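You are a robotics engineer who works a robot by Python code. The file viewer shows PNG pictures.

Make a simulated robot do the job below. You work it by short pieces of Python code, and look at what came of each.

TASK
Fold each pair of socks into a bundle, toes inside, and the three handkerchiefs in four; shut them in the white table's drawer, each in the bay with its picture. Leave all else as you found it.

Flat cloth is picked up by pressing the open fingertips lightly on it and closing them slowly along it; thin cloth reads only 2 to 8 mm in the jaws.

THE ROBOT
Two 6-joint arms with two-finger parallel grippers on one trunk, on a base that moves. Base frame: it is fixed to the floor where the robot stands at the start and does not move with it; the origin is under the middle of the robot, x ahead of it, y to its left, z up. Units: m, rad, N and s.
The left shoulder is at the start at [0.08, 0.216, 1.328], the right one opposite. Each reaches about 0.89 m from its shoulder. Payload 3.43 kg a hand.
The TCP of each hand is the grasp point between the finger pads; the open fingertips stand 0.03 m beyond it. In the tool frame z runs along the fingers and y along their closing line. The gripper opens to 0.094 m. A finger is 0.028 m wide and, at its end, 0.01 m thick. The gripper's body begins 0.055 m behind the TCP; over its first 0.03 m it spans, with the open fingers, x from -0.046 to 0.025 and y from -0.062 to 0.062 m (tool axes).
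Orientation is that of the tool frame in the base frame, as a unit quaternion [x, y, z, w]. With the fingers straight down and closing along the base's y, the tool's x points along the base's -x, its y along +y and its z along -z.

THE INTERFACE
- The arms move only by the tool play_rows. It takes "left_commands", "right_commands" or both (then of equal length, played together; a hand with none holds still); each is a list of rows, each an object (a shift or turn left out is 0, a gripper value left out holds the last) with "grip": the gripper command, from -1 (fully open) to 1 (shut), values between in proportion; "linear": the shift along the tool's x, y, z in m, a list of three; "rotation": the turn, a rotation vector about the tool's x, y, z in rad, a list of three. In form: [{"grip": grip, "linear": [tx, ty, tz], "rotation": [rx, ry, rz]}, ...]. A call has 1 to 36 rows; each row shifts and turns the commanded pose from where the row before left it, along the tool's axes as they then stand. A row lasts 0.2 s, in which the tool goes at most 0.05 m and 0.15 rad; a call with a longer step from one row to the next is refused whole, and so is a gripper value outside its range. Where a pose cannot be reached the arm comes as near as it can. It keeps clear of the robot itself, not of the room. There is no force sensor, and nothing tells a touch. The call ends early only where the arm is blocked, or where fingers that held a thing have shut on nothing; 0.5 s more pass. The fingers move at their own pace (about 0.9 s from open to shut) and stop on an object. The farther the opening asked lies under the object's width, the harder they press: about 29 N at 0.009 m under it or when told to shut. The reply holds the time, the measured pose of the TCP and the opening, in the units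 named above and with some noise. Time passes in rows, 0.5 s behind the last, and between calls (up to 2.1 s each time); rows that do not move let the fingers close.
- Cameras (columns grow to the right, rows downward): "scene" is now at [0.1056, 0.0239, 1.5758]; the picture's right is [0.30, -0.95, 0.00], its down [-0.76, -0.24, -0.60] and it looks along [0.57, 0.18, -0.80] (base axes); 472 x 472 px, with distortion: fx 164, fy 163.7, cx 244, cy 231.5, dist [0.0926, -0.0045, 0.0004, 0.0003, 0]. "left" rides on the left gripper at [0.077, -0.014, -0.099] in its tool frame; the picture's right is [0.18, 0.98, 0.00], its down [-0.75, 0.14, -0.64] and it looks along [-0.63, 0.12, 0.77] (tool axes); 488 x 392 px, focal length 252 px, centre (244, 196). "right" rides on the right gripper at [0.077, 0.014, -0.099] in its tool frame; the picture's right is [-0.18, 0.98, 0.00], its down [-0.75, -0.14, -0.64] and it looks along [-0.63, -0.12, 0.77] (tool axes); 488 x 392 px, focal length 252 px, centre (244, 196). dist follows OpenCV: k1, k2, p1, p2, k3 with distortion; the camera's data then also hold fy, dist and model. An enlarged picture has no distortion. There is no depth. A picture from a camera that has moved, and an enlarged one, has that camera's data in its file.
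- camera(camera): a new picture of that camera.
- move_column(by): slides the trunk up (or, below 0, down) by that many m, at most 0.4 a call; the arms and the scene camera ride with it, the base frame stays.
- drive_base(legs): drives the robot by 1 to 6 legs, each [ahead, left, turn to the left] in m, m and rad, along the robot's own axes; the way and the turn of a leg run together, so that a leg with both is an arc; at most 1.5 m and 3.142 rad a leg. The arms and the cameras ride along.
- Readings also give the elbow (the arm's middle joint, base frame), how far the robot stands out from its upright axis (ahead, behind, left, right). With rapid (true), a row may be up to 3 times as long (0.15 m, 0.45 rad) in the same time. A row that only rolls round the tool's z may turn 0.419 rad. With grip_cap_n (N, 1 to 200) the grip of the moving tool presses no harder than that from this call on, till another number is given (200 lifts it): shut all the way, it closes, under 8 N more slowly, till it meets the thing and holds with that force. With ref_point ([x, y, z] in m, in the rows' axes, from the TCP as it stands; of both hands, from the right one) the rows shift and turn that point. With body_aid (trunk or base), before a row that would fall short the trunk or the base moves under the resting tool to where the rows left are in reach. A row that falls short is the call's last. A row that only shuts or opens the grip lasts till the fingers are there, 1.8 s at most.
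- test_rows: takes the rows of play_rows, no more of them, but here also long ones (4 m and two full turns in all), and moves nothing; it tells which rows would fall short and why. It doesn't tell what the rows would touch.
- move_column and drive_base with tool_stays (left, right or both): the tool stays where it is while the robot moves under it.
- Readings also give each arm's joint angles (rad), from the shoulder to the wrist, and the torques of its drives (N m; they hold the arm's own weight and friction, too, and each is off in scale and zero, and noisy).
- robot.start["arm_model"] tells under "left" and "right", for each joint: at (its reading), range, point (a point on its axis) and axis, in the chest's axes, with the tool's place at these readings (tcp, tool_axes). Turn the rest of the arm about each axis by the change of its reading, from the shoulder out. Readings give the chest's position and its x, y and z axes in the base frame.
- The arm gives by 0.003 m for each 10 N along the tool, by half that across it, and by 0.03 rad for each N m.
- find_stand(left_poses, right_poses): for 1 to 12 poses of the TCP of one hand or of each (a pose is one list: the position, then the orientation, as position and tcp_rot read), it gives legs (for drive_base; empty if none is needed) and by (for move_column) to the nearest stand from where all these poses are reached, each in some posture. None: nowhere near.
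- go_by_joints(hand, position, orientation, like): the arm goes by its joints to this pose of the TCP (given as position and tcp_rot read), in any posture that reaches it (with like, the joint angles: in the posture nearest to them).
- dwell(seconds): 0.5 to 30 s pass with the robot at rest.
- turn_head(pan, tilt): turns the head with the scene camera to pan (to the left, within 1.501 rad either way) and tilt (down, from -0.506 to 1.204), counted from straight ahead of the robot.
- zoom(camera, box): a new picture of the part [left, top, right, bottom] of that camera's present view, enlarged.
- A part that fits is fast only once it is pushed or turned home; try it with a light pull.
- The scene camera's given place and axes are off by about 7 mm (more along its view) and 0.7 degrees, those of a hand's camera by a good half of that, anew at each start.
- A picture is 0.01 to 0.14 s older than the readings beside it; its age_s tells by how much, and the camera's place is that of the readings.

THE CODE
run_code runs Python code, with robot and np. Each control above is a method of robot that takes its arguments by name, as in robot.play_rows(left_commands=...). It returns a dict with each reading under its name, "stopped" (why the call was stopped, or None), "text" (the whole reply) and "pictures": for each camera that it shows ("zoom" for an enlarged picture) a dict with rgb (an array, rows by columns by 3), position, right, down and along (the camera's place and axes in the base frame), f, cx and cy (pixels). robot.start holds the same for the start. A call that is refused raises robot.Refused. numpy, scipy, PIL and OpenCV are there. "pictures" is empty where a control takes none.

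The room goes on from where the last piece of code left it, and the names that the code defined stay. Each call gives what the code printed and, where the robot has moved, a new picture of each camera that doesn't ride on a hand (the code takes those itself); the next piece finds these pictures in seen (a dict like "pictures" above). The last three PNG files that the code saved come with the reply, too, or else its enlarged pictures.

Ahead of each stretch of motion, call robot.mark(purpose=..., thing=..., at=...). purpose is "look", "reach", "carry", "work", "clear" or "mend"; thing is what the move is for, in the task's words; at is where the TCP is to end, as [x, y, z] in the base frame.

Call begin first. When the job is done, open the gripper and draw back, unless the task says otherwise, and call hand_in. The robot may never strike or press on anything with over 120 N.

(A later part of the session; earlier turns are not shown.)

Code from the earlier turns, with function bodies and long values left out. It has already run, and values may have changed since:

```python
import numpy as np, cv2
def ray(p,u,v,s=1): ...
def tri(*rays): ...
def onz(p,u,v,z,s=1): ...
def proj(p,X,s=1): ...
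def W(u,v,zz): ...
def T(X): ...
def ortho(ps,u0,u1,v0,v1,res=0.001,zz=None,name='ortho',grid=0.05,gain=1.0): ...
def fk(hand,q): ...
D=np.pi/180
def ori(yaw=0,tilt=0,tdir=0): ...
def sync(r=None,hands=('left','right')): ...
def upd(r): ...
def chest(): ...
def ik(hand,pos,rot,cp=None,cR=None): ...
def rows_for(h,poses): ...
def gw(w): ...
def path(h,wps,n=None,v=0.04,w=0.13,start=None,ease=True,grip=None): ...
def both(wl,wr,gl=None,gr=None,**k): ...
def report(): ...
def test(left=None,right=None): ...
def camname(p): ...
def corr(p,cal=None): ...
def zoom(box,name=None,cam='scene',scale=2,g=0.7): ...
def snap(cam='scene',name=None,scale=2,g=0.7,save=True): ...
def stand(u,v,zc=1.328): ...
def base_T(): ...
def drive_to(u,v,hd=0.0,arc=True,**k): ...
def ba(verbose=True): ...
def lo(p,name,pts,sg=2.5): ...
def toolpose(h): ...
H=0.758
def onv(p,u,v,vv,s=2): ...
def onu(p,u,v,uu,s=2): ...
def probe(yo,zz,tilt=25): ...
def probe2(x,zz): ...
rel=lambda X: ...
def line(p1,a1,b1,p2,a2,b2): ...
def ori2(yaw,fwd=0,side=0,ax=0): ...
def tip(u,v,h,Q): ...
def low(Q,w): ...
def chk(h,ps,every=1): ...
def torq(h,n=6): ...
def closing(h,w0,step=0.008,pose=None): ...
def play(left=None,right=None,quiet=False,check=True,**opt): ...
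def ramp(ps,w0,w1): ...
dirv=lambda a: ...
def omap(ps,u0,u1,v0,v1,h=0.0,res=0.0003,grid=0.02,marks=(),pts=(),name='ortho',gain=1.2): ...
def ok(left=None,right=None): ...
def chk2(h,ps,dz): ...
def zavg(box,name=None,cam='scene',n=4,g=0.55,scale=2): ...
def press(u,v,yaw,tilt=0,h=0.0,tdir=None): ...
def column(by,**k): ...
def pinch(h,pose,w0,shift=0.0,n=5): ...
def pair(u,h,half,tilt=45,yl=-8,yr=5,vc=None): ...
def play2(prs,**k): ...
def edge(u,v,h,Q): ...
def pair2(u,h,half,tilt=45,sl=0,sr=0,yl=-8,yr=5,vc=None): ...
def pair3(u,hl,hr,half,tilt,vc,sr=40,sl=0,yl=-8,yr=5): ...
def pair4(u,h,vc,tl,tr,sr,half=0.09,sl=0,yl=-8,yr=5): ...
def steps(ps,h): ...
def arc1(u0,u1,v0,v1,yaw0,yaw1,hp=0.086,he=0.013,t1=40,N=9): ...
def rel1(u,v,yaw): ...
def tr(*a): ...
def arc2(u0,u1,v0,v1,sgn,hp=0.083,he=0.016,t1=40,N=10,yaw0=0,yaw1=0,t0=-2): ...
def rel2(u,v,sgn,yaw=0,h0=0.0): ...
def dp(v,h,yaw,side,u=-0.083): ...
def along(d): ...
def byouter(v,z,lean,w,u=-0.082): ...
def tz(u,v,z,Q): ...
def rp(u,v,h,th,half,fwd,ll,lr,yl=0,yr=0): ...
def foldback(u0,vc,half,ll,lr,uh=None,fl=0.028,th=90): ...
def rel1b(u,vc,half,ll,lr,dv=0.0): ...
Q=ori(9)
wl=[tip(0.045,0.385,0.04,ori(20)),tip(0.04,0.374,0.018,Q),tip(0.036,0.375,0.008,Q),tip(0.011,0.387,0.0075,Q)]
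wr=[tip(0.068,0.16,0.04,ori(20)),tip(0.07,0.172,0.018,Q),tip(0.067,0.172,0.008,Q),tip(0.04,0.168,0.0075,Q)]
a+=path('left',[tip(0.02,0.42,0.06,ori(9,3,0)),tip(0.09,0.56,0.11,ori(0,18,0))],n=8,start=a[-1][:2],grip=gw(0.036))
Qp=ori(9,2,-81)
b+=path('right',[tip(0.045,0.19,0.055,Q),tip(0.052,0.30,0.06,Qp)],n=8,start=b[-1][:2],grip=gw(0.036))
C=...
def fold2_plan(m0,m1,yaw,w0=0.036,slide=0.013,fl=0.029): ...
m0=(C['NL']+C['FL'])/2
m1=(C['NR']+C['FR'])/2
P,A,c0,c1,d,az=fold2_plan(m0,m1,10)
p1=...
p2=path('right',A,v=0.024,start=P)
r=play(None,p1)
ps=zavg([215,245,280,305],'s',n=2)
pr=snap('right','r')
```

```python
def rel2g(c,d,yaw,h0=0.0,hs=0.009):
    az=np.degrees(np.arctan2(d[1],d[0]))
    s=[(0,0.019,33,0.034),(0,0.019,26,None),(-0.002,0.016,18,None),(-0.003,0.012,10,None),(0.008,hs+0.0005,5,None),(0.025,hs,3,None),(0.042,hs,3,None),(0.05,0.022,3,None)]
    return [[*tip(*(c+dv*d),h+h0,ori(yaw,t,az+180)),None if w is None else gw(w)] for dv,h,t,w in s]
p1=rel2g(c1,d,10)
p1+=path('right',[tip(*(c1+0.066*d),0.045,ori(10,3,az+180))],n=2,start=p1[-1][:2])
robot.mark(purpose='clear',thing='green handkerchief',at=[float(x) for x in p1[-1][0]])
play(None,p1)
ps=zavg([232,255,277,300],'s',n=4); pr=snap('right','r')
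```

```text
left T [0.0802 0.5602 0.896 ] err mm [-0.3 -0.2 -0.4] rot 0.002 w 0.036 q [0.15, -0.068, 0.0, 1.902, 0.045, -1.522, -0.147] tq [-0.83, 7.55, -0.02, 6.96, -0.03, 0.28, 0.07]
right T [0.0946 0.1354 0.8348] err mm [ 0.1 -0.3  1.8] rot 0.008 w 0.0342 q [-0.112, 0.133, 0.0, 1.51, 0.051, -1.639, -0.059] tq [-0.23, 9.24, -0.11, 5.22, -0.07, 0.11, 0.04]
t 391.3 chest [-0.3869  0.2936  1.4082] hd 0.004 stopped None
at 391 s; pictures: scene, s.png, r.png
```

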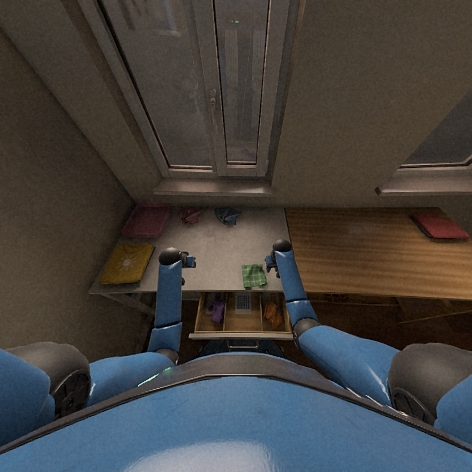

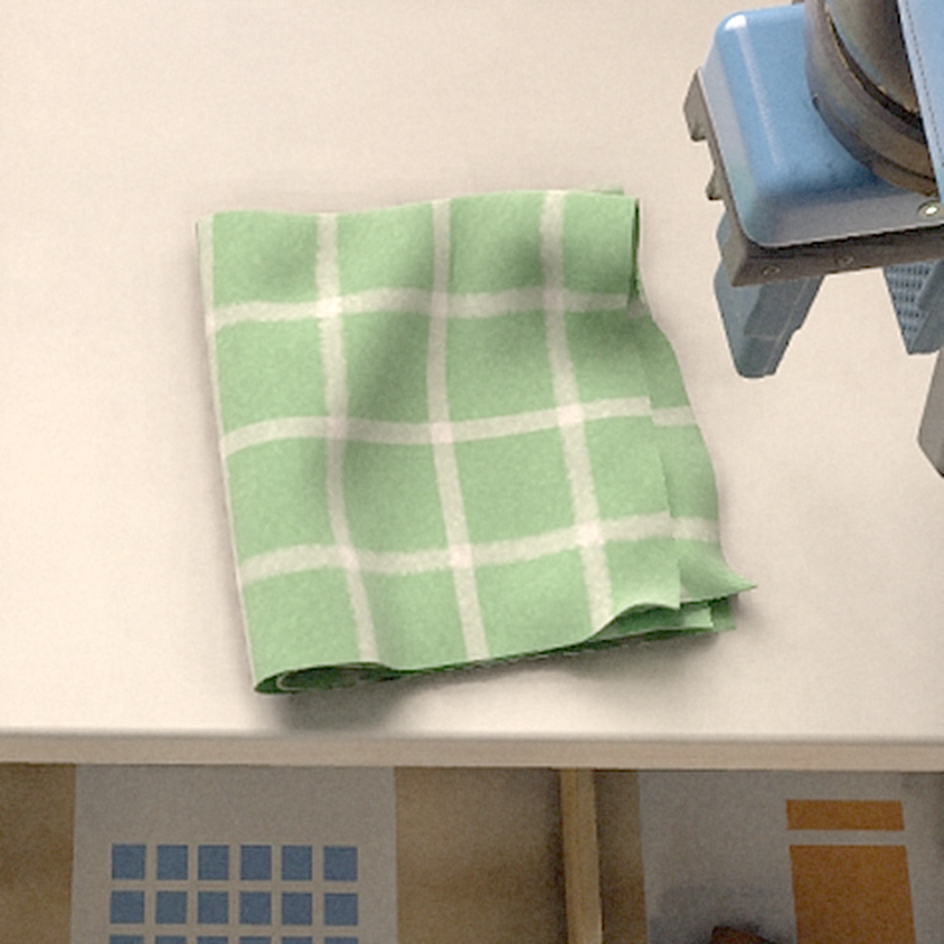

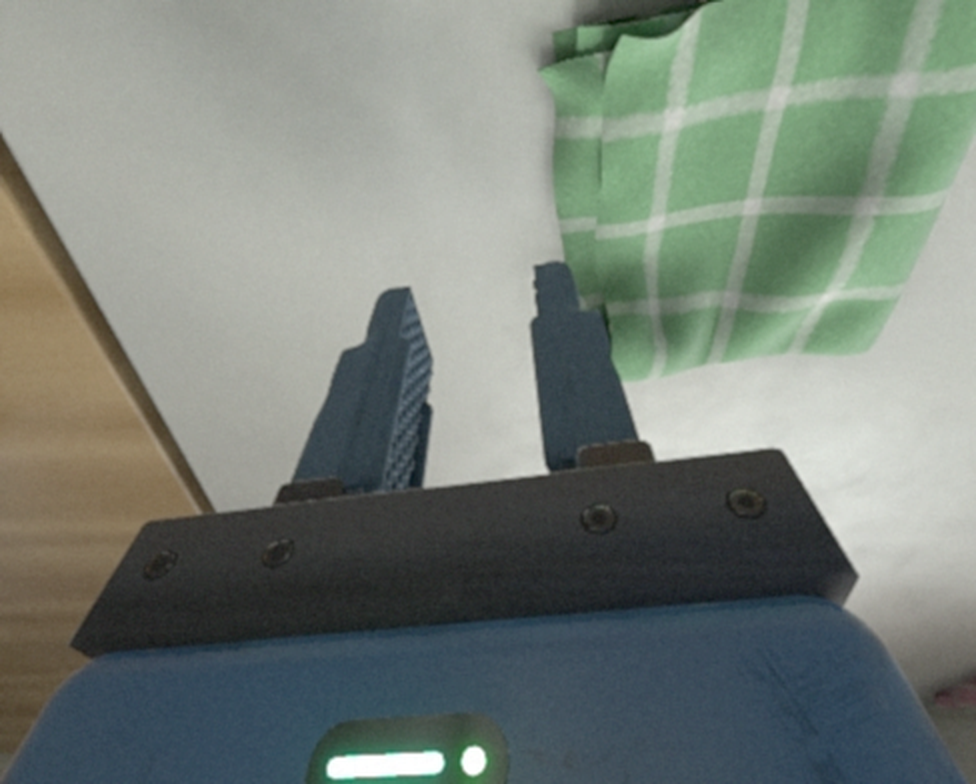

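```python
C={nm:T(onz(ps,*xy,H+0.004,2))[:2] for nm,xy in dict(SF=(197,222),SN=(254,690),RN=(735,628),RF=(622,188),Nm=(490,664),Rm=(700,420)).items()}
print({k:v.round(3) for k,v in C.items()})
def byfar(u,v,h,yaw,t,w):
    """pose with the far finger's pad tip at (u,v,h); yaw near -90 or +90, leaning forward by t"""
    s=1 if yaw<0 else -1
    Q=ori(yaw,t,yaw+90*s); y=Q.apply([0,s,0])
    return [W(u,v,H+h)-y*w/2-0.03*Q.apply([0,0,1]),Q]
def slide_grip(m,rot,s=-1,dep=0.031):
    """m: point on the near edge; rot: turn of the piece (deg); s=-1: yaw -90"""
    n=np.array([np.cos(rot*D),np.sin(rot*D)]); F=m+dep*n; y0=90*s+rot; y1=90*s
    w=0.075
    app=[byfar(*F,0.045,y0,20,w),byfar(*F,0.018,y0,22,w),byfar(*F,0.007,y0,22,w)]
    rows=[byfar(*F,0.003,y0,22,w)+[None]]*2
    N=max(4,int(np.ceil((F[0]-0.004)/0.012)))
    for i in range(1,N+1):
        f=i/N; rows.append(byfar(F[0]+(0.004-F[0])*f,F[1],0.003,y0+(y1-y0)*f,22+10*f,w)+[None])
    for t,ww,h,uu in ((38,0.06,0.0045,0.003),(44,0.046,0.005,0.002),(50,0.032,0.006,0.002),(50,0.018,0.0065,0.002)):
        rows.append(byfar(uu,F[1],h,y1,t,ww)+[gw(ww)])
    rows.append(byfar(0.003,F[1],0.008,y1,50,0.008)+[gw(0.014)])
    rows.append(byfar(0.003,F[1],0.008,y1,50,0.008)+[1.0])
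    return app,rows
m=C['Nm']+np.array([0.001,-0.006])
app,rows=slide_grip(m,8)
p1=path('right',[tip(0.07,0.165,0.065,ori(-30,8,0))]+[tuple(x) for x in app],v=0.03,grip=gw(0.075))
chk('right',p1+rows,4); print(len(p1),steps(p1+rows,'right'),ok(None,p1+rows))
print('lowest near-finger',min(T(x[0]+x[1].apply([0,-0.0475,0.03]))[2]-H for x in p1 if T(x[0]+x[1].apply([0,-0.0375,0.03]))[0]>-0.003))
```

```text
{'SF': array([0.137, 0.301]), 'SN': array([0.008, 0.284]), 'RN': array([0.025, 0.16 ]), 'RF': array([0.149, 0.183]), 'Nm': array([0.016, 0.224]), 'Rm': array([0.081, 0.165])}
0 [0.093 0.138 0.836] [-0.12  0.12  1.53 -0.05 -1.64 -0.02] 0.543 el [-0.23  0.09  1.05]
4 [0.072 0.159 0.852] [-0.21  0.02  1.7   0.01 -1.6  -0.61] 0.506 el [-0.26  0.09  1.05]
8 [0.036 0.191 0.847] [-0.33 -0.12  1.81  0.03 -1.47 -1.24] 0.479 el [-0.31  0.08  1.04]
12 [0.002 0.216 0.82 ] [-0.48 -0.23  1.81  0.12 -1.26 -1.91] 0.479 el [-0.35  0.06  1.05]
16 [0.002 0.216 0.775] [-0.5  -0.23  1.65  0.15 -1.07 -1.98] 0.516 el [-0.35  0.06  1.05]
20 [-0.044  0.222  0.767] [-0.75 -0.35  1.67  0.46 -0.95 -2.53] 0.513 el [-0.37  0.02  1.05]
24 [-0.027  0.222  0.777] [-0.86 -0.36  1.57  0.94 -0.81 -2.98] 0.534 el [-0.37  0.01  1.06]
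26 [-0.023  0.222  0.782] [-0.85 -0.36  1.59  0.93 -0.8  -2.95] 0.53 el [-0.37  0.01  1.06]
15 (np.float64(0.026088178243147558), 0.1297515067622013) (True, 'every row is in reach')
lowest near-finger 0.04424619273680208
at 391 s; pictures: scene
```

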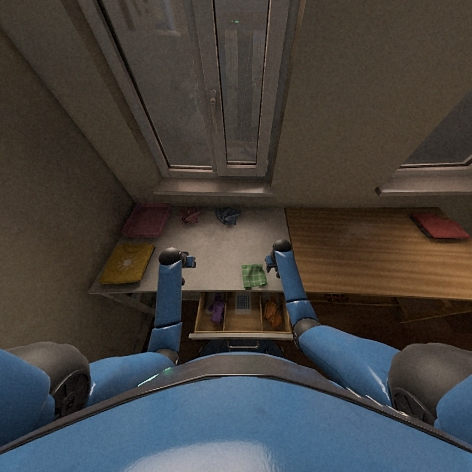

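```python
def slide_grip(m,rot,s=-1,dep=0.031,dv=0.0,tm=44):
    n=np.array([np.cos(rot*D),np.sin(rot*D)]); F=m+dep*n; y0=90*s+rot; y1=90*s
    w=0.075
    app=[byfar(*F,0.045,y0,20,w),byfar(*F,0.018,y0,22,w),byfar(*F,0.007,y0,22,w)]
    rows=[byfar(*F,0.003,y0,22,w)+[None]]*2
    N=max(4,int(np.ceil((F[0]-0.004)/0.012))); v1=F[1]+dv
    for i in range(1,N+1):
        f=i/N; rows.append(byfar(F[0]+(0.004-F[0])*f,F[1]+dv*f,0.003,y0+(y1-y0)*f,22+8*f,w)+[None])
    for t,ww,h,uu in ((35,0.06,0.004,0.003),(40,0.046,0.005,0.002),(tm,0.032,0.006,0.002),(tm,0.018,0.0065,0.002)):
        rows.append(byfar(uu,v1,h,y1,t,ww)+[gw(ww)])
    rows.append(byfar(0.003,v1,0.008,y1,tm,0.008)+[gw(0.014)])
    rows.append(byfar(0.003,v1,0.008,y1,tm,0.008)+[1.0])
    return app,rows
sync()
app,rows=slide_grip(m,8,dv=-0.004)
p1=path('right',[tip(0.07,0.165,0.065,ori(-30,8,0))]+[tuple(x) for x in app],v=0.03,grip=gw(0.075))
chk('right',rows,3); print(ok(None,p1+rows))
robot.mark(purpose='reach',thing='green handkerchief',at=[float(x) for x in rows[-1][0]])
play(None,p1+rows)
ps=zavg([225,260,285,320],'s',n=2); pr=snap('right','r')
```

```text
0 [0.002 0.216 0.775] [-0.5  -0.23  1.65  0.15 -1.07 -1.98] 0.516 el [-0.35  0.06  1.05]
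3 [-0.021  0.217  0.772] [-0.59 -0.29  1.68  0.26 -1.   -2.2 ] 0.51 el [-0.36  0.04  1.05]
6 [-0.039  0.218  0.769] [-0.75 -0.36  1.66  0.52 -0.9  -2.57] 0.513 el [-0.37  0.02  1.06]
9 [-0.025  0.218  0.78 ] [-0.79 -0.37  1.64  0.74 -0.82 -2.75] 0.52 el [-0.37  0.01  1.06]
11 [-0.021  0.218  0.785] [-0.77 -0.36  1.65  0.72 -0.83 -2.72] 0.516 el [-0.37  0.01  1.06]
(True, 'every row is in reach')
left T [0.0801 0.5604 0.8961] err mm [-0.2  0.2  0.1] rot 0.002 w 0.036 q [0.148, -0.068, 0.0, 1.902, 0.045, -1.522, -0.147] tq [-0.88, 7.51, -0.17, 6.92, 0.0, 0.28, 0.06]
right T [-0.0206  0.2194  0.7854] err mm [0.2 1.1 0.6] rot 0.003 w 0.0052 q [-0.777, -0.363, 0.0, 1.653, -0.726, -0.833, 2.73] tq [-0.47, 0.14, -0.18, 4.03, -0.31, 0.42, 0.11]
t 397.8 chest [-0.3871  0.2938  1.4082] hd 0.004 stopped None
at 398 s; pictures: scene, s.png, r.png
```

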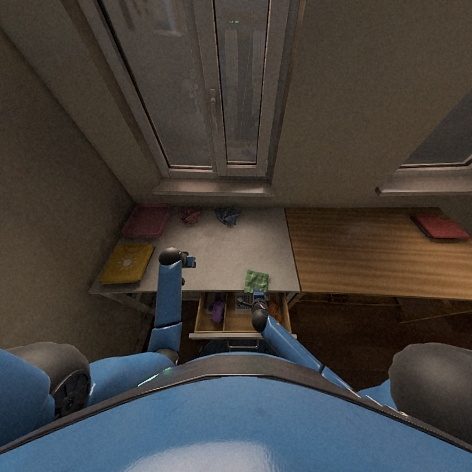

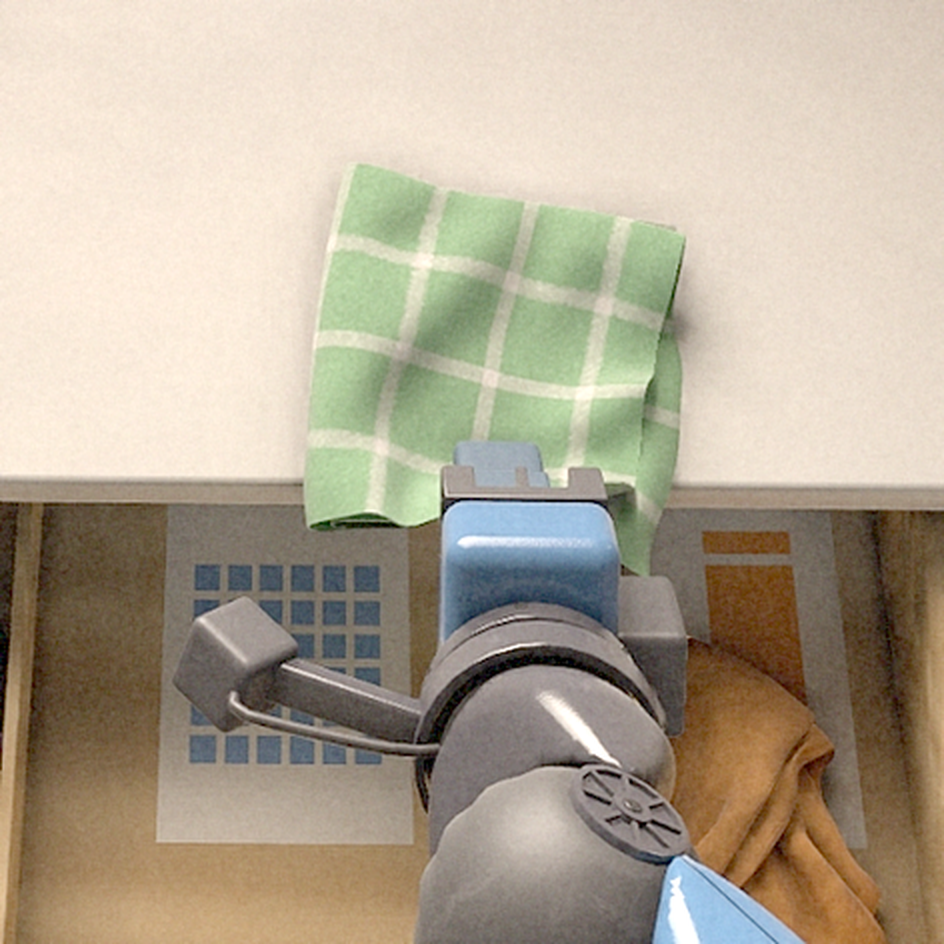

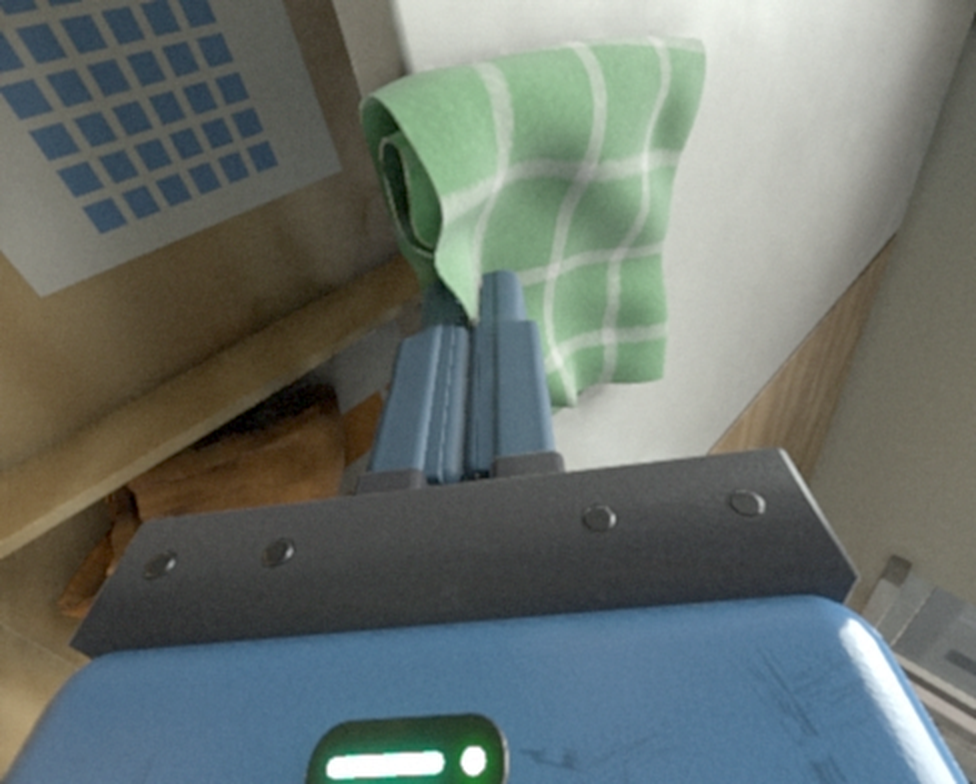

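```python
z=zavg([175,90,275,180],'r',cam='right',n=8,g=0.5)
```

```text
at 401 s; pictures: r.png
```

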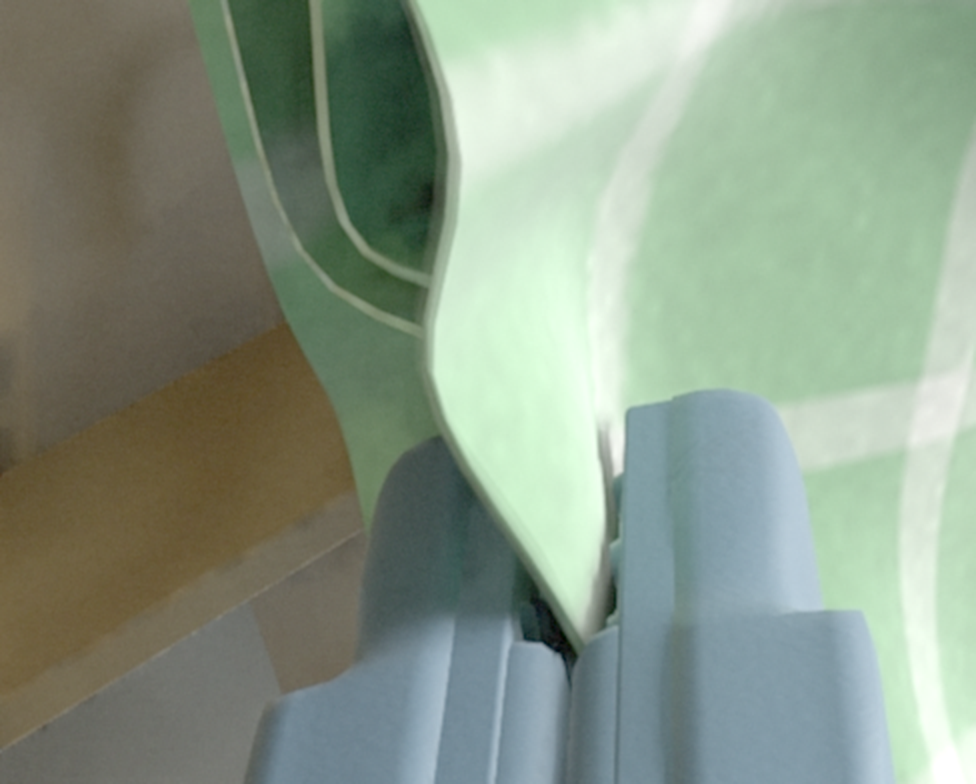

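```python
v1=0.218
p1=[byfar(0.005,v1,0.011,-90,44,0.025)+[gw(0.04)],byfar(0.007,v1,0.014,-90,40,0.04)+[None],byfar(0.004,v1,0.032,-88,34,0.04)+[None]]
p1+=path('right',[tip(0.0,0.21,0.055,ori(-65,20,0)),tip(0.035,0.195,0.05,ori(-10,0,0))],start=tuple(p1[-1][:2]),v=0.03)
print(steps(p1,'right'),ok(None,p1))
robot.mark(purpose='mend',thing='green handkerchief',at=[float(x) for x in p1[-1][0]])
play(None,p1)
ps=zavg([225,260,285,320],'s',n=2); pr=snap('right','r')
f=omap([pr],-0.05,0.12,0.12,0.32,h=0.005,res=0.00025,name='o1')
```

```text
(np.float64(0.02166241838083755), 0.12409441600466971) (True, 'every row is in reach')
left T [0.0803 0.5603 0.896 ] err mm [0.  0.1 0. ] rot 0.000 w 0.036 q [0.148, -0.068, 0.0, 1.902, 0.045, -1.522, -0.147] tq [-0.78, 7.65, -0.12, 6.81, 0.01, 0.3, 0.05]
right T [0.0348 0.1958 0.8374] err mm [-0.2  0.8 -0.6] rot 0.004 w 0.0398 q [-0.328, 0.01, 0.0, 1.665, -0.002, -1.676, 0.51] tq [0.45, 7.03, -0.16, 5.26, 0.08, 0.06, 0.03]
t 406.6 chest [-0.3868  0.2937  1.4082] hd 0.004 stopped None
at 407 s; pictures: scene, s.png, r.png, o1.png
```

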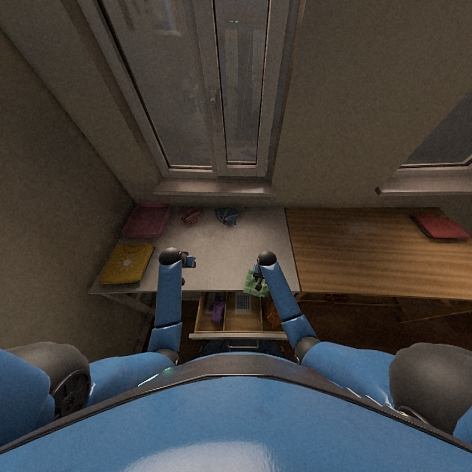

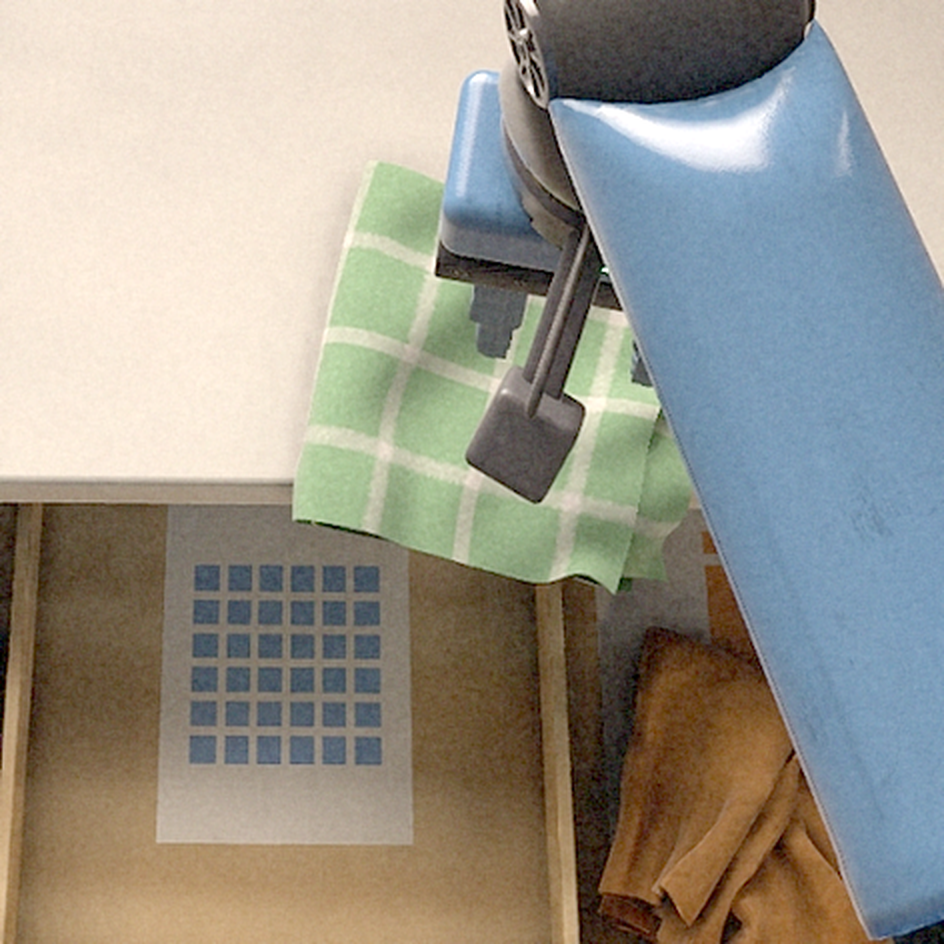

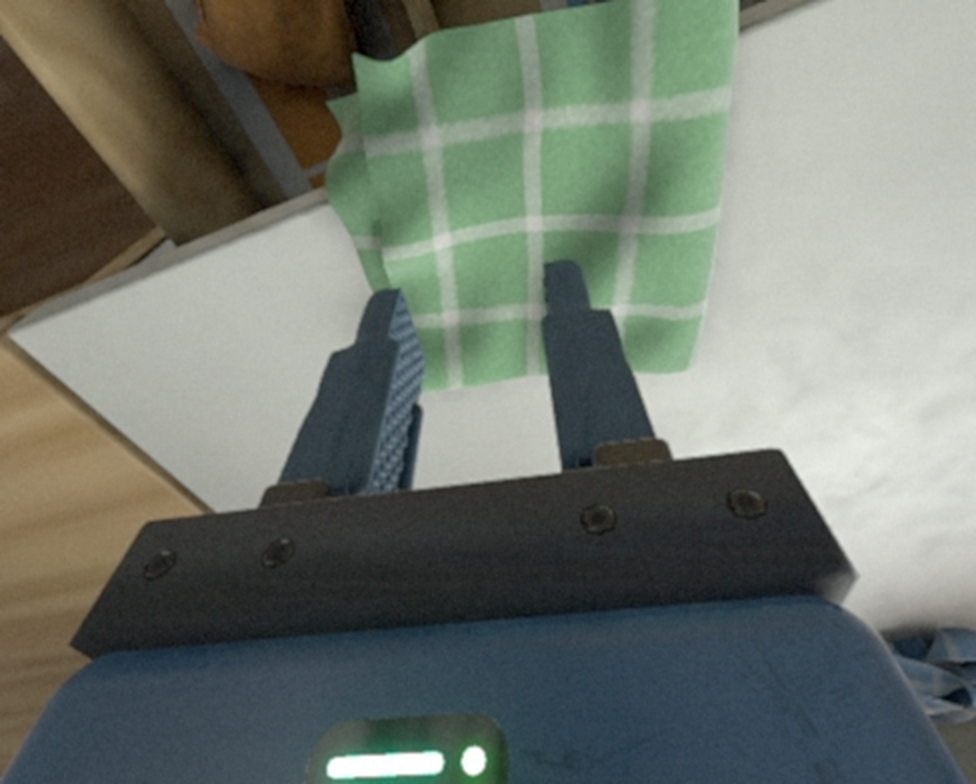

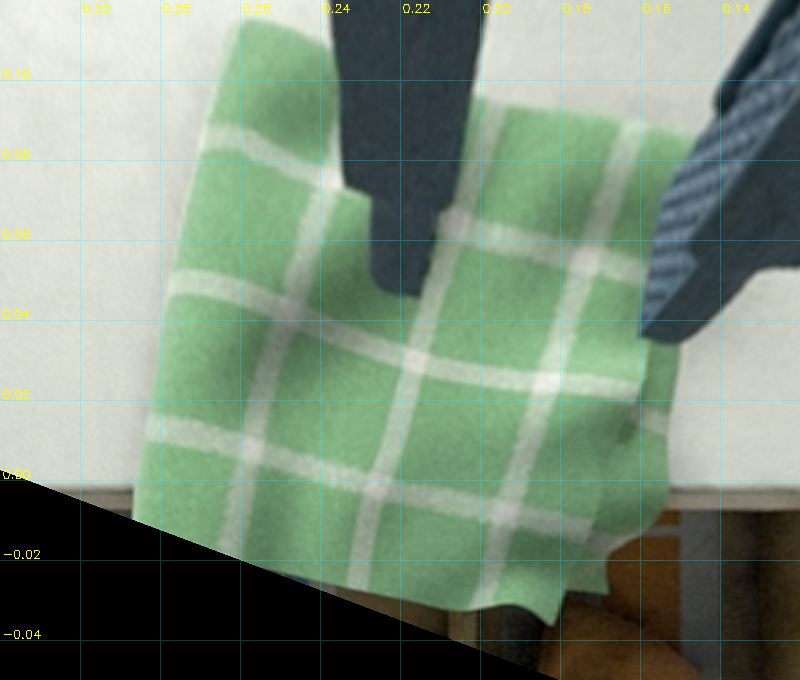

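```python
sync()
Q=ori(-14); c=np.array([0.034,0.196])
p1=path('right',[tip(*c,0.02,Q),tip(*c,0.007,Q)],v=0.02,grip=gw(0.044))+[[*tip(*c,0.003,Q),None]]*2
PF=tip(0.082,0.199,0.0025,ori(0))
p1+=path('right',[PF],n=5,start=tuple(p1[-1][:2]))
p1+=pinch('right',PF,0.044,0,5)
print(ok(None,p1))
robot.mark(purpose='reach',thing='green handkerchief',at=[float(x) for x in PF[0]])
play(None,p1)
ps=zavg([225,250,285,310],'s',n=2); pr=snap('right','r'); z=zavg([170,20,310,170],'r2',cam='right',n=3,g=0.6)
```

```text
(True, 'every row is in reach')
left T [0.0799 0.5605 0.8961] err mm [-0.4  0.2  0.1] rot 0.002 w 0.036 q [0.148, -0.068, 0.0, 1.902, 0.045, -1.522, -0.147] tq [-0.81, 7.56, -0.1, 6.87, 0.01, 0.3, 0.05]
right T [0.0831 0.1995 0.7927] err mm [1.1 0.5 2.2] rot 0.002 w 0.0018 q [-0.297, 0.157, 0.0, 1.347, 0.0, -1.501, 0.302] tq [0.42, 7.47, -0.25, 3.18, -0.03, -0.13, 0.0]
t 412.3 chest [-0.3874  0.2941  1.4082] hd 0.004 stopped None
at 412 s; pictures: scene, s.png, r.png, r2.png
```

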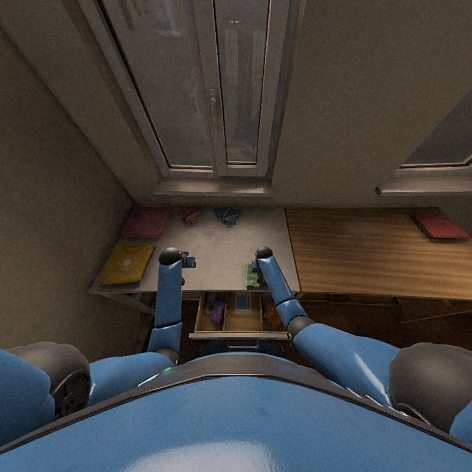

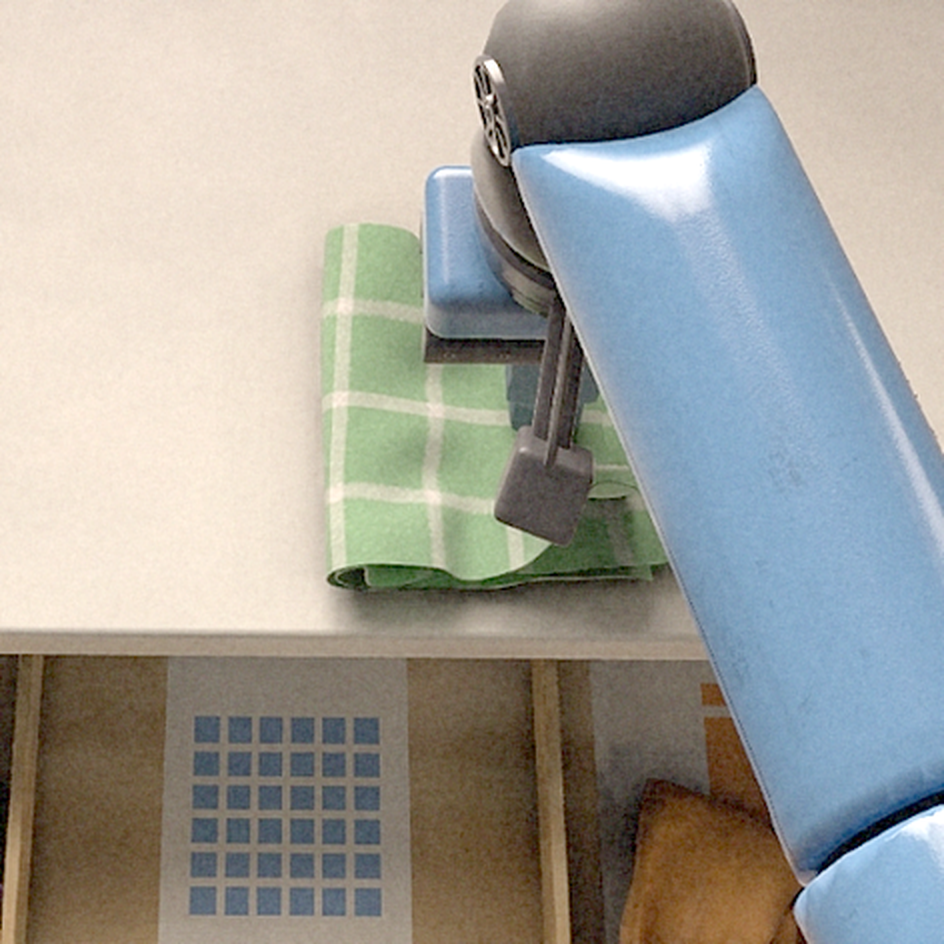

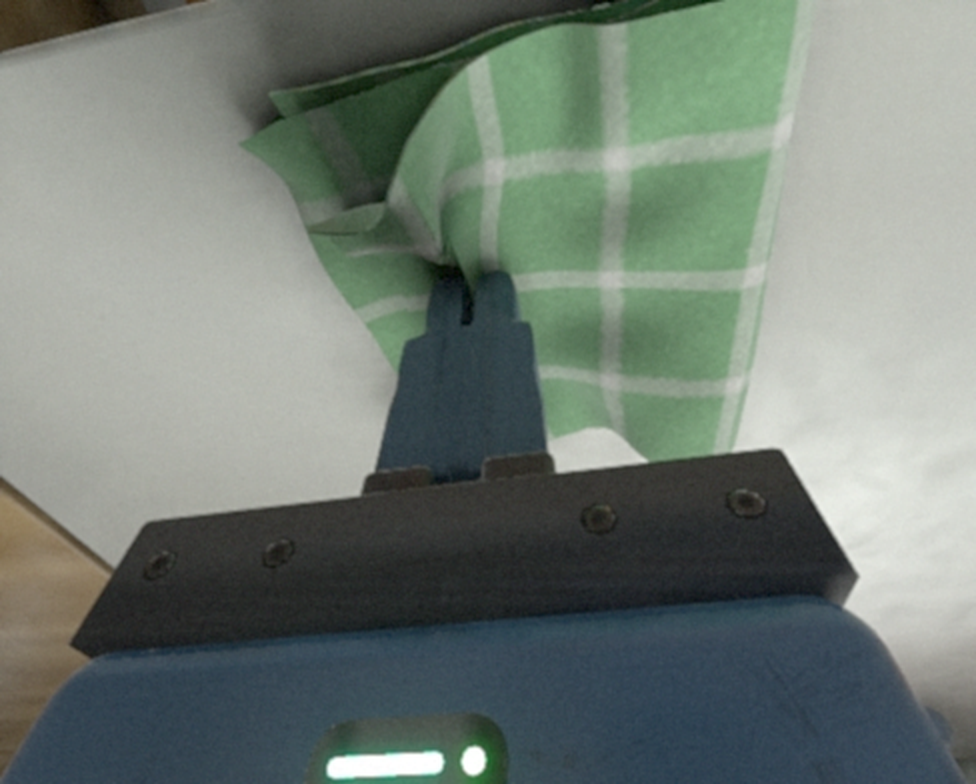

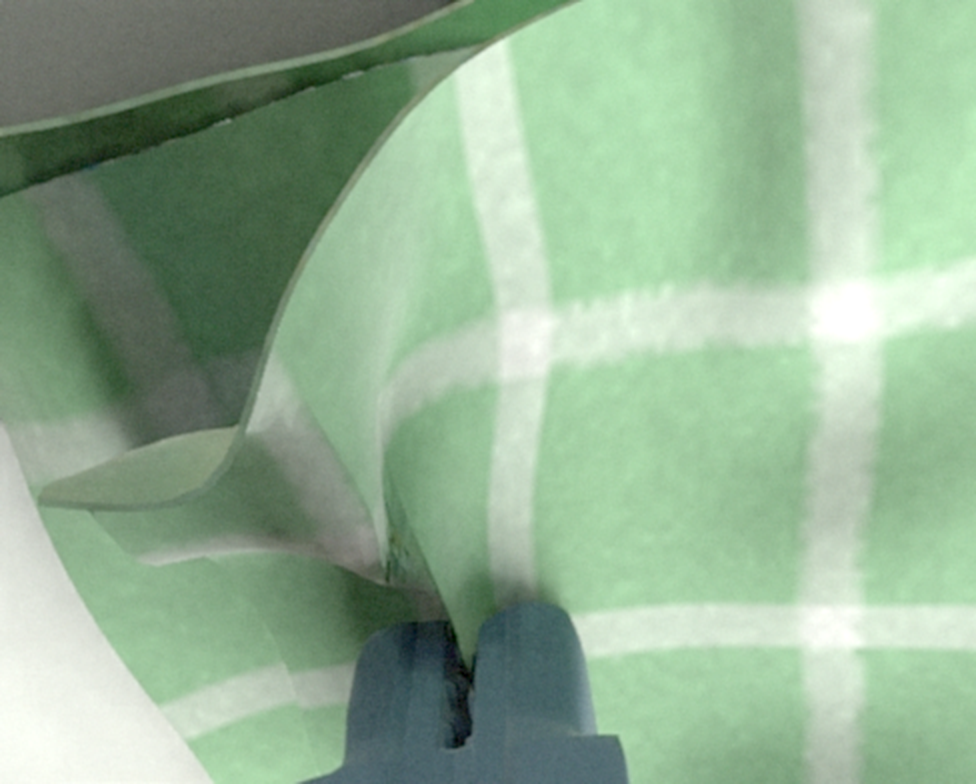

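```python
P1=tip(0.082,0.199,0.0035,ori(0))
p1=[[*P1,gw(w)] for w in (0.016,0.026,0.036,0.046)]+[[*P1,None]]*2
p1+=path('right',[tip(0.082,0.195,0.02,ori(0)),tip(0.08,0.18,0.04,ori(0,3,90))],start=P1,n=3)
robot.mark(purpose='mend',thing='green handkerchief',at=[float(x) for x in p1[-1][0]])
play(None,p1)
ps=zavg([225,250,285,310],'s',n=2); pr=snap('right','r')
f=omap([pr],0.0,0.17,0.12,0.32,h=0.004,res=0.00025,name='o1')
```

```text
left T [0.0802 0.5602 0.8961] err mm [-0.  -0.1  0.1] rot 0.002 w 0.036 q [0.15, -0.068, 0.0, 1.902, 0.045, -1.522, -0.147] tq [-0.97, 7.52, -0.08, 6.87, -0.05, 0.29, 0.07]
right T [0.0796 0.1779 0.8276] err mm [-0.4 -0.5 -0.4] rot 0.002 w 0.0456 q [-0.222, 0.11, 0.0, 1.517, 0.052, -1.613, 0.229] tq [-0.8, 9.01, -0.41, 5.19, 0.03, 0.19, 0.04]
t 414.9 chest [-0.3869  0.2935  1.4082] hd 0.004 stopped None
at 415 s; pictures: scene, s.png, r.png, o1.png
```

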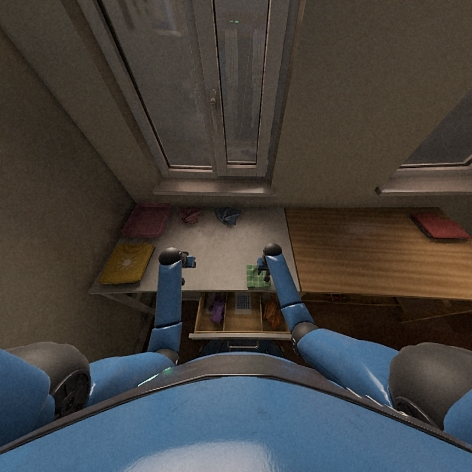

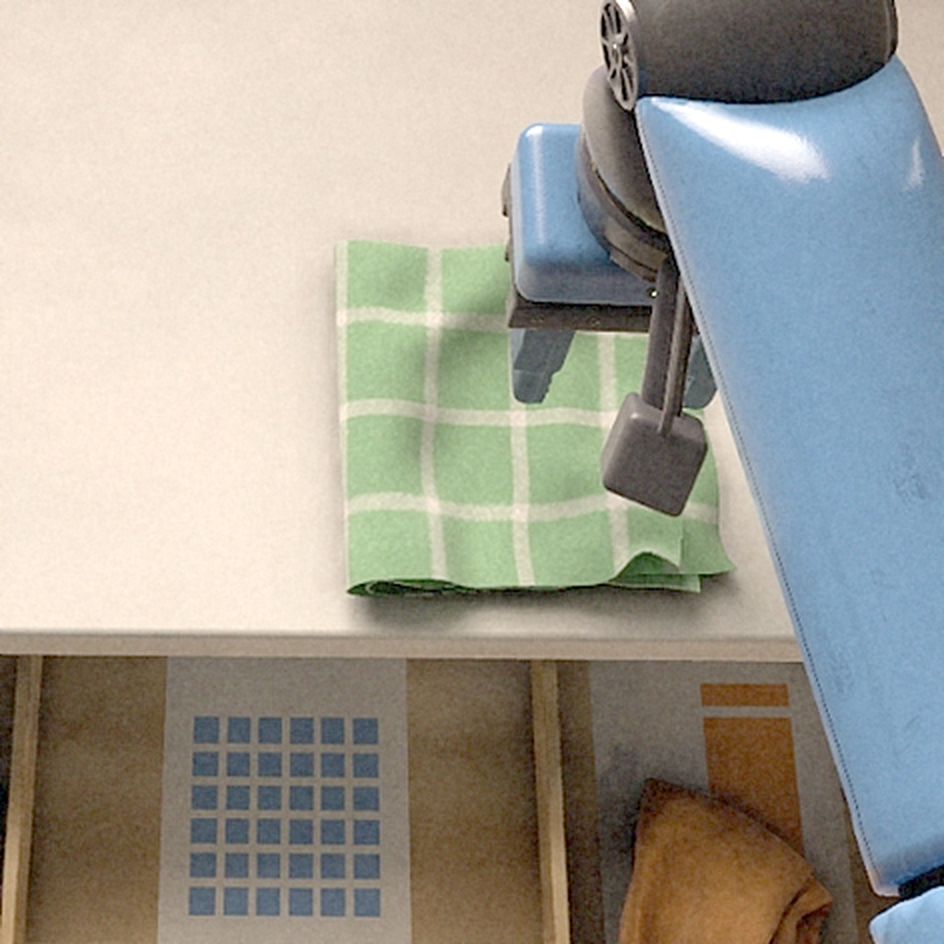

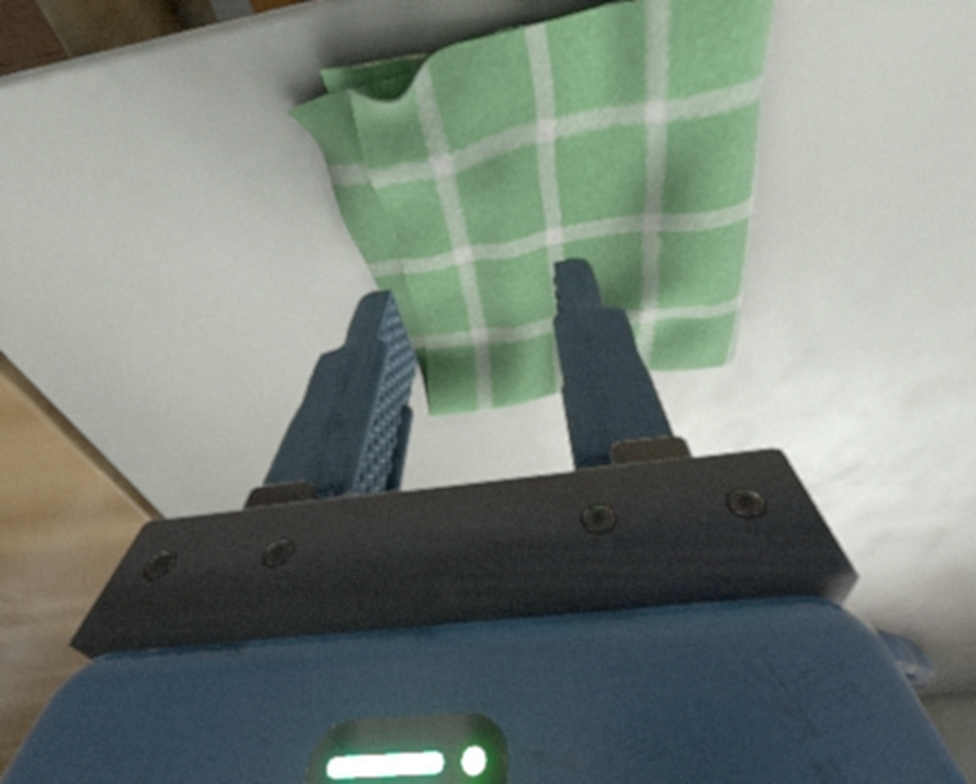

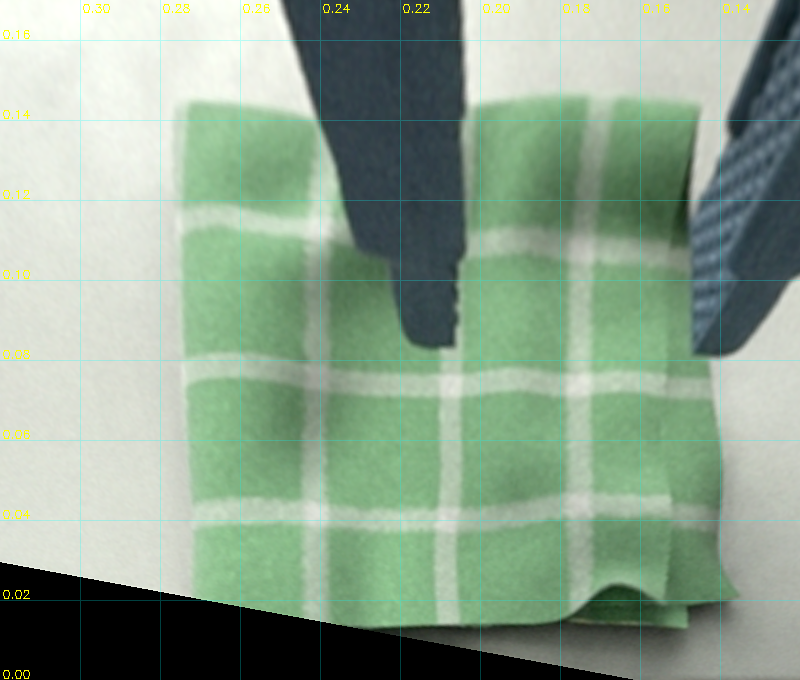

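```python
z=zavg([256,279,274,293],'s',n=8,g=0.5); z2=zavg([135,10,235,90],'r2',cam='right',n=6,g=0.5)
```

```text
at 415 s; pictures: s.png, r2.png
```

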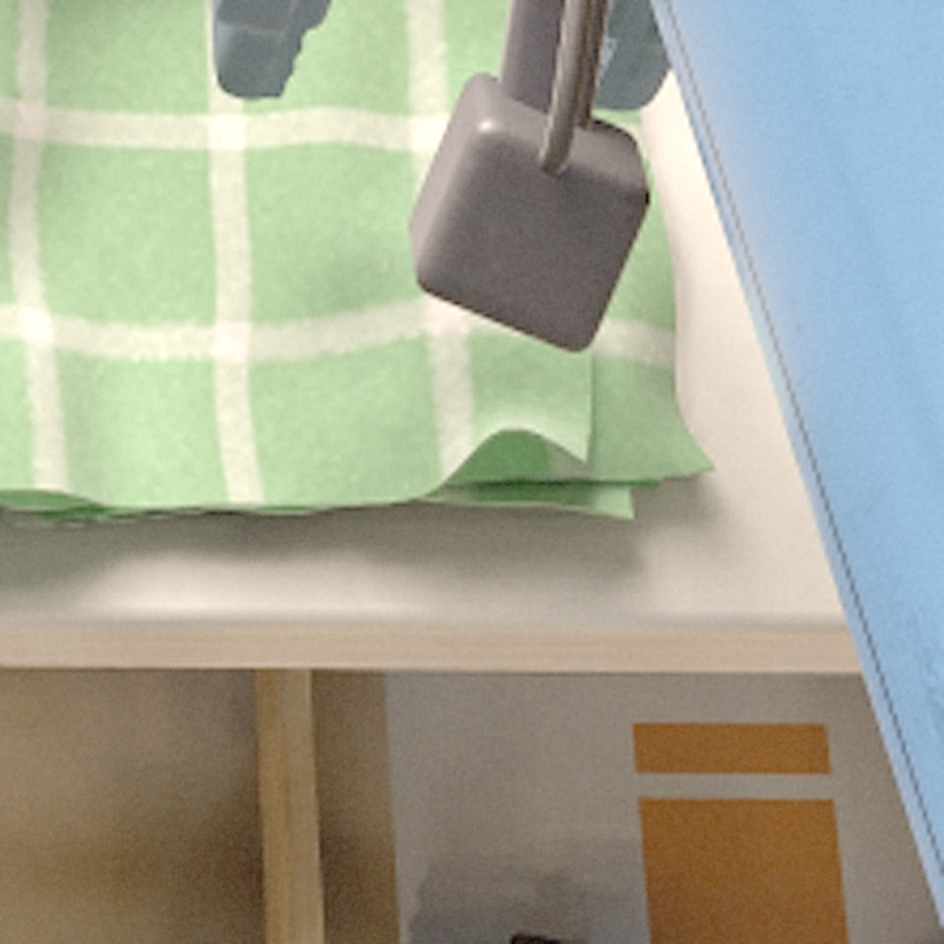

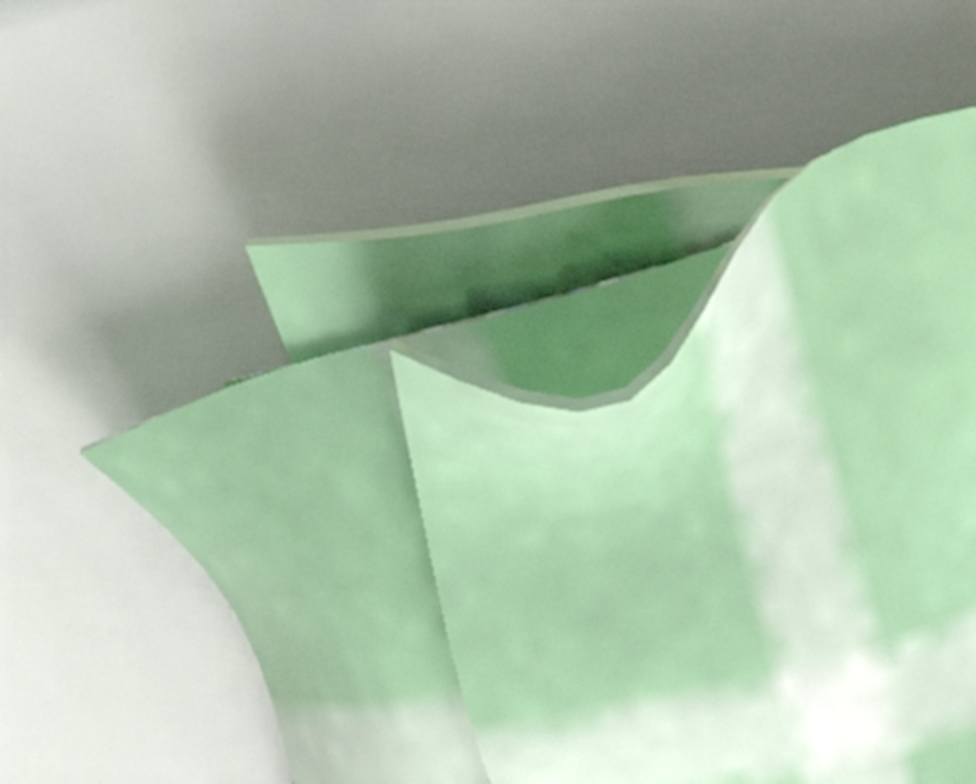

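```python
def scoop(c_in,d,yaw,w0=0.048,h=0.0015,t=3.5,n=5):
    """inner pad stays at c_in; d: unit vector from the outer finger to the inner one"""
    az=np.degrees(np.arctan2(d[1],d[0])); Q=ori(yaw,t,az)
    P=lambda w,hh=h: tip(*(c_in-d*w/2),hh,Q)
    app=[P(w0,0.018),P(w0,0.007)]
    ws=np.linspace(w0,0.016,n+1)[1:]
    rows=[[*P(w0),None],[*P(w0),gw(ws[0])]]
    for i in range(n): rows.append([*P(ws[i]),gw(ws[i+1]) if i+1<n else 1.0])
    rows.append([*P(0.011),None]); rows.append([*P(0.011),None])
    return app,rows,P
sync()
app,rows,P=scoop(np.array([0.073,0.186]),np.array([0.,1.]),0,w0=0.049)
p1=path('right',app,v=0.02,grip=gw(0.049))+rows
robot.mark(purpose='reach',thing='green handkerchief',at=[float(x) for x in rows[-1][0]])
play(None,p1)
ps=zavg([225,250,285,310],'s',n=2); pr=snap('right','r'); z=zavg([170,20,310,170],'r2',cam='right',n=3,g=0.6)
```

```text
left T [0.0792 0.5603 0.8964] err mm [-1.   0.1  0.3] rot 0.000 w 0.036 q [0.148, -0.068, 0.0, 1.902, 0.045, -1.522, -0.147] tq [-0.84, 7.49, -0.07, 6.94, 0.0, 0.29, 0.07]
right T [0.0743 0.1791 0.7951] err mm [1.3 0.4 5.7] rot 0.004 w 0.0058 q [-0.223, 0.108, 0.0, 1.414, 0.059, -1.508, 0.227] tq [-0.74, 3.98, -0.11, 1.89, 0.18, 0.31, 0.08]
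t 418.9 chest [-0.3885  0.2938  1.4083] hd 0.004 stopped None
at 419 s; pictures: scene, s.png, r.png, r2.png
```

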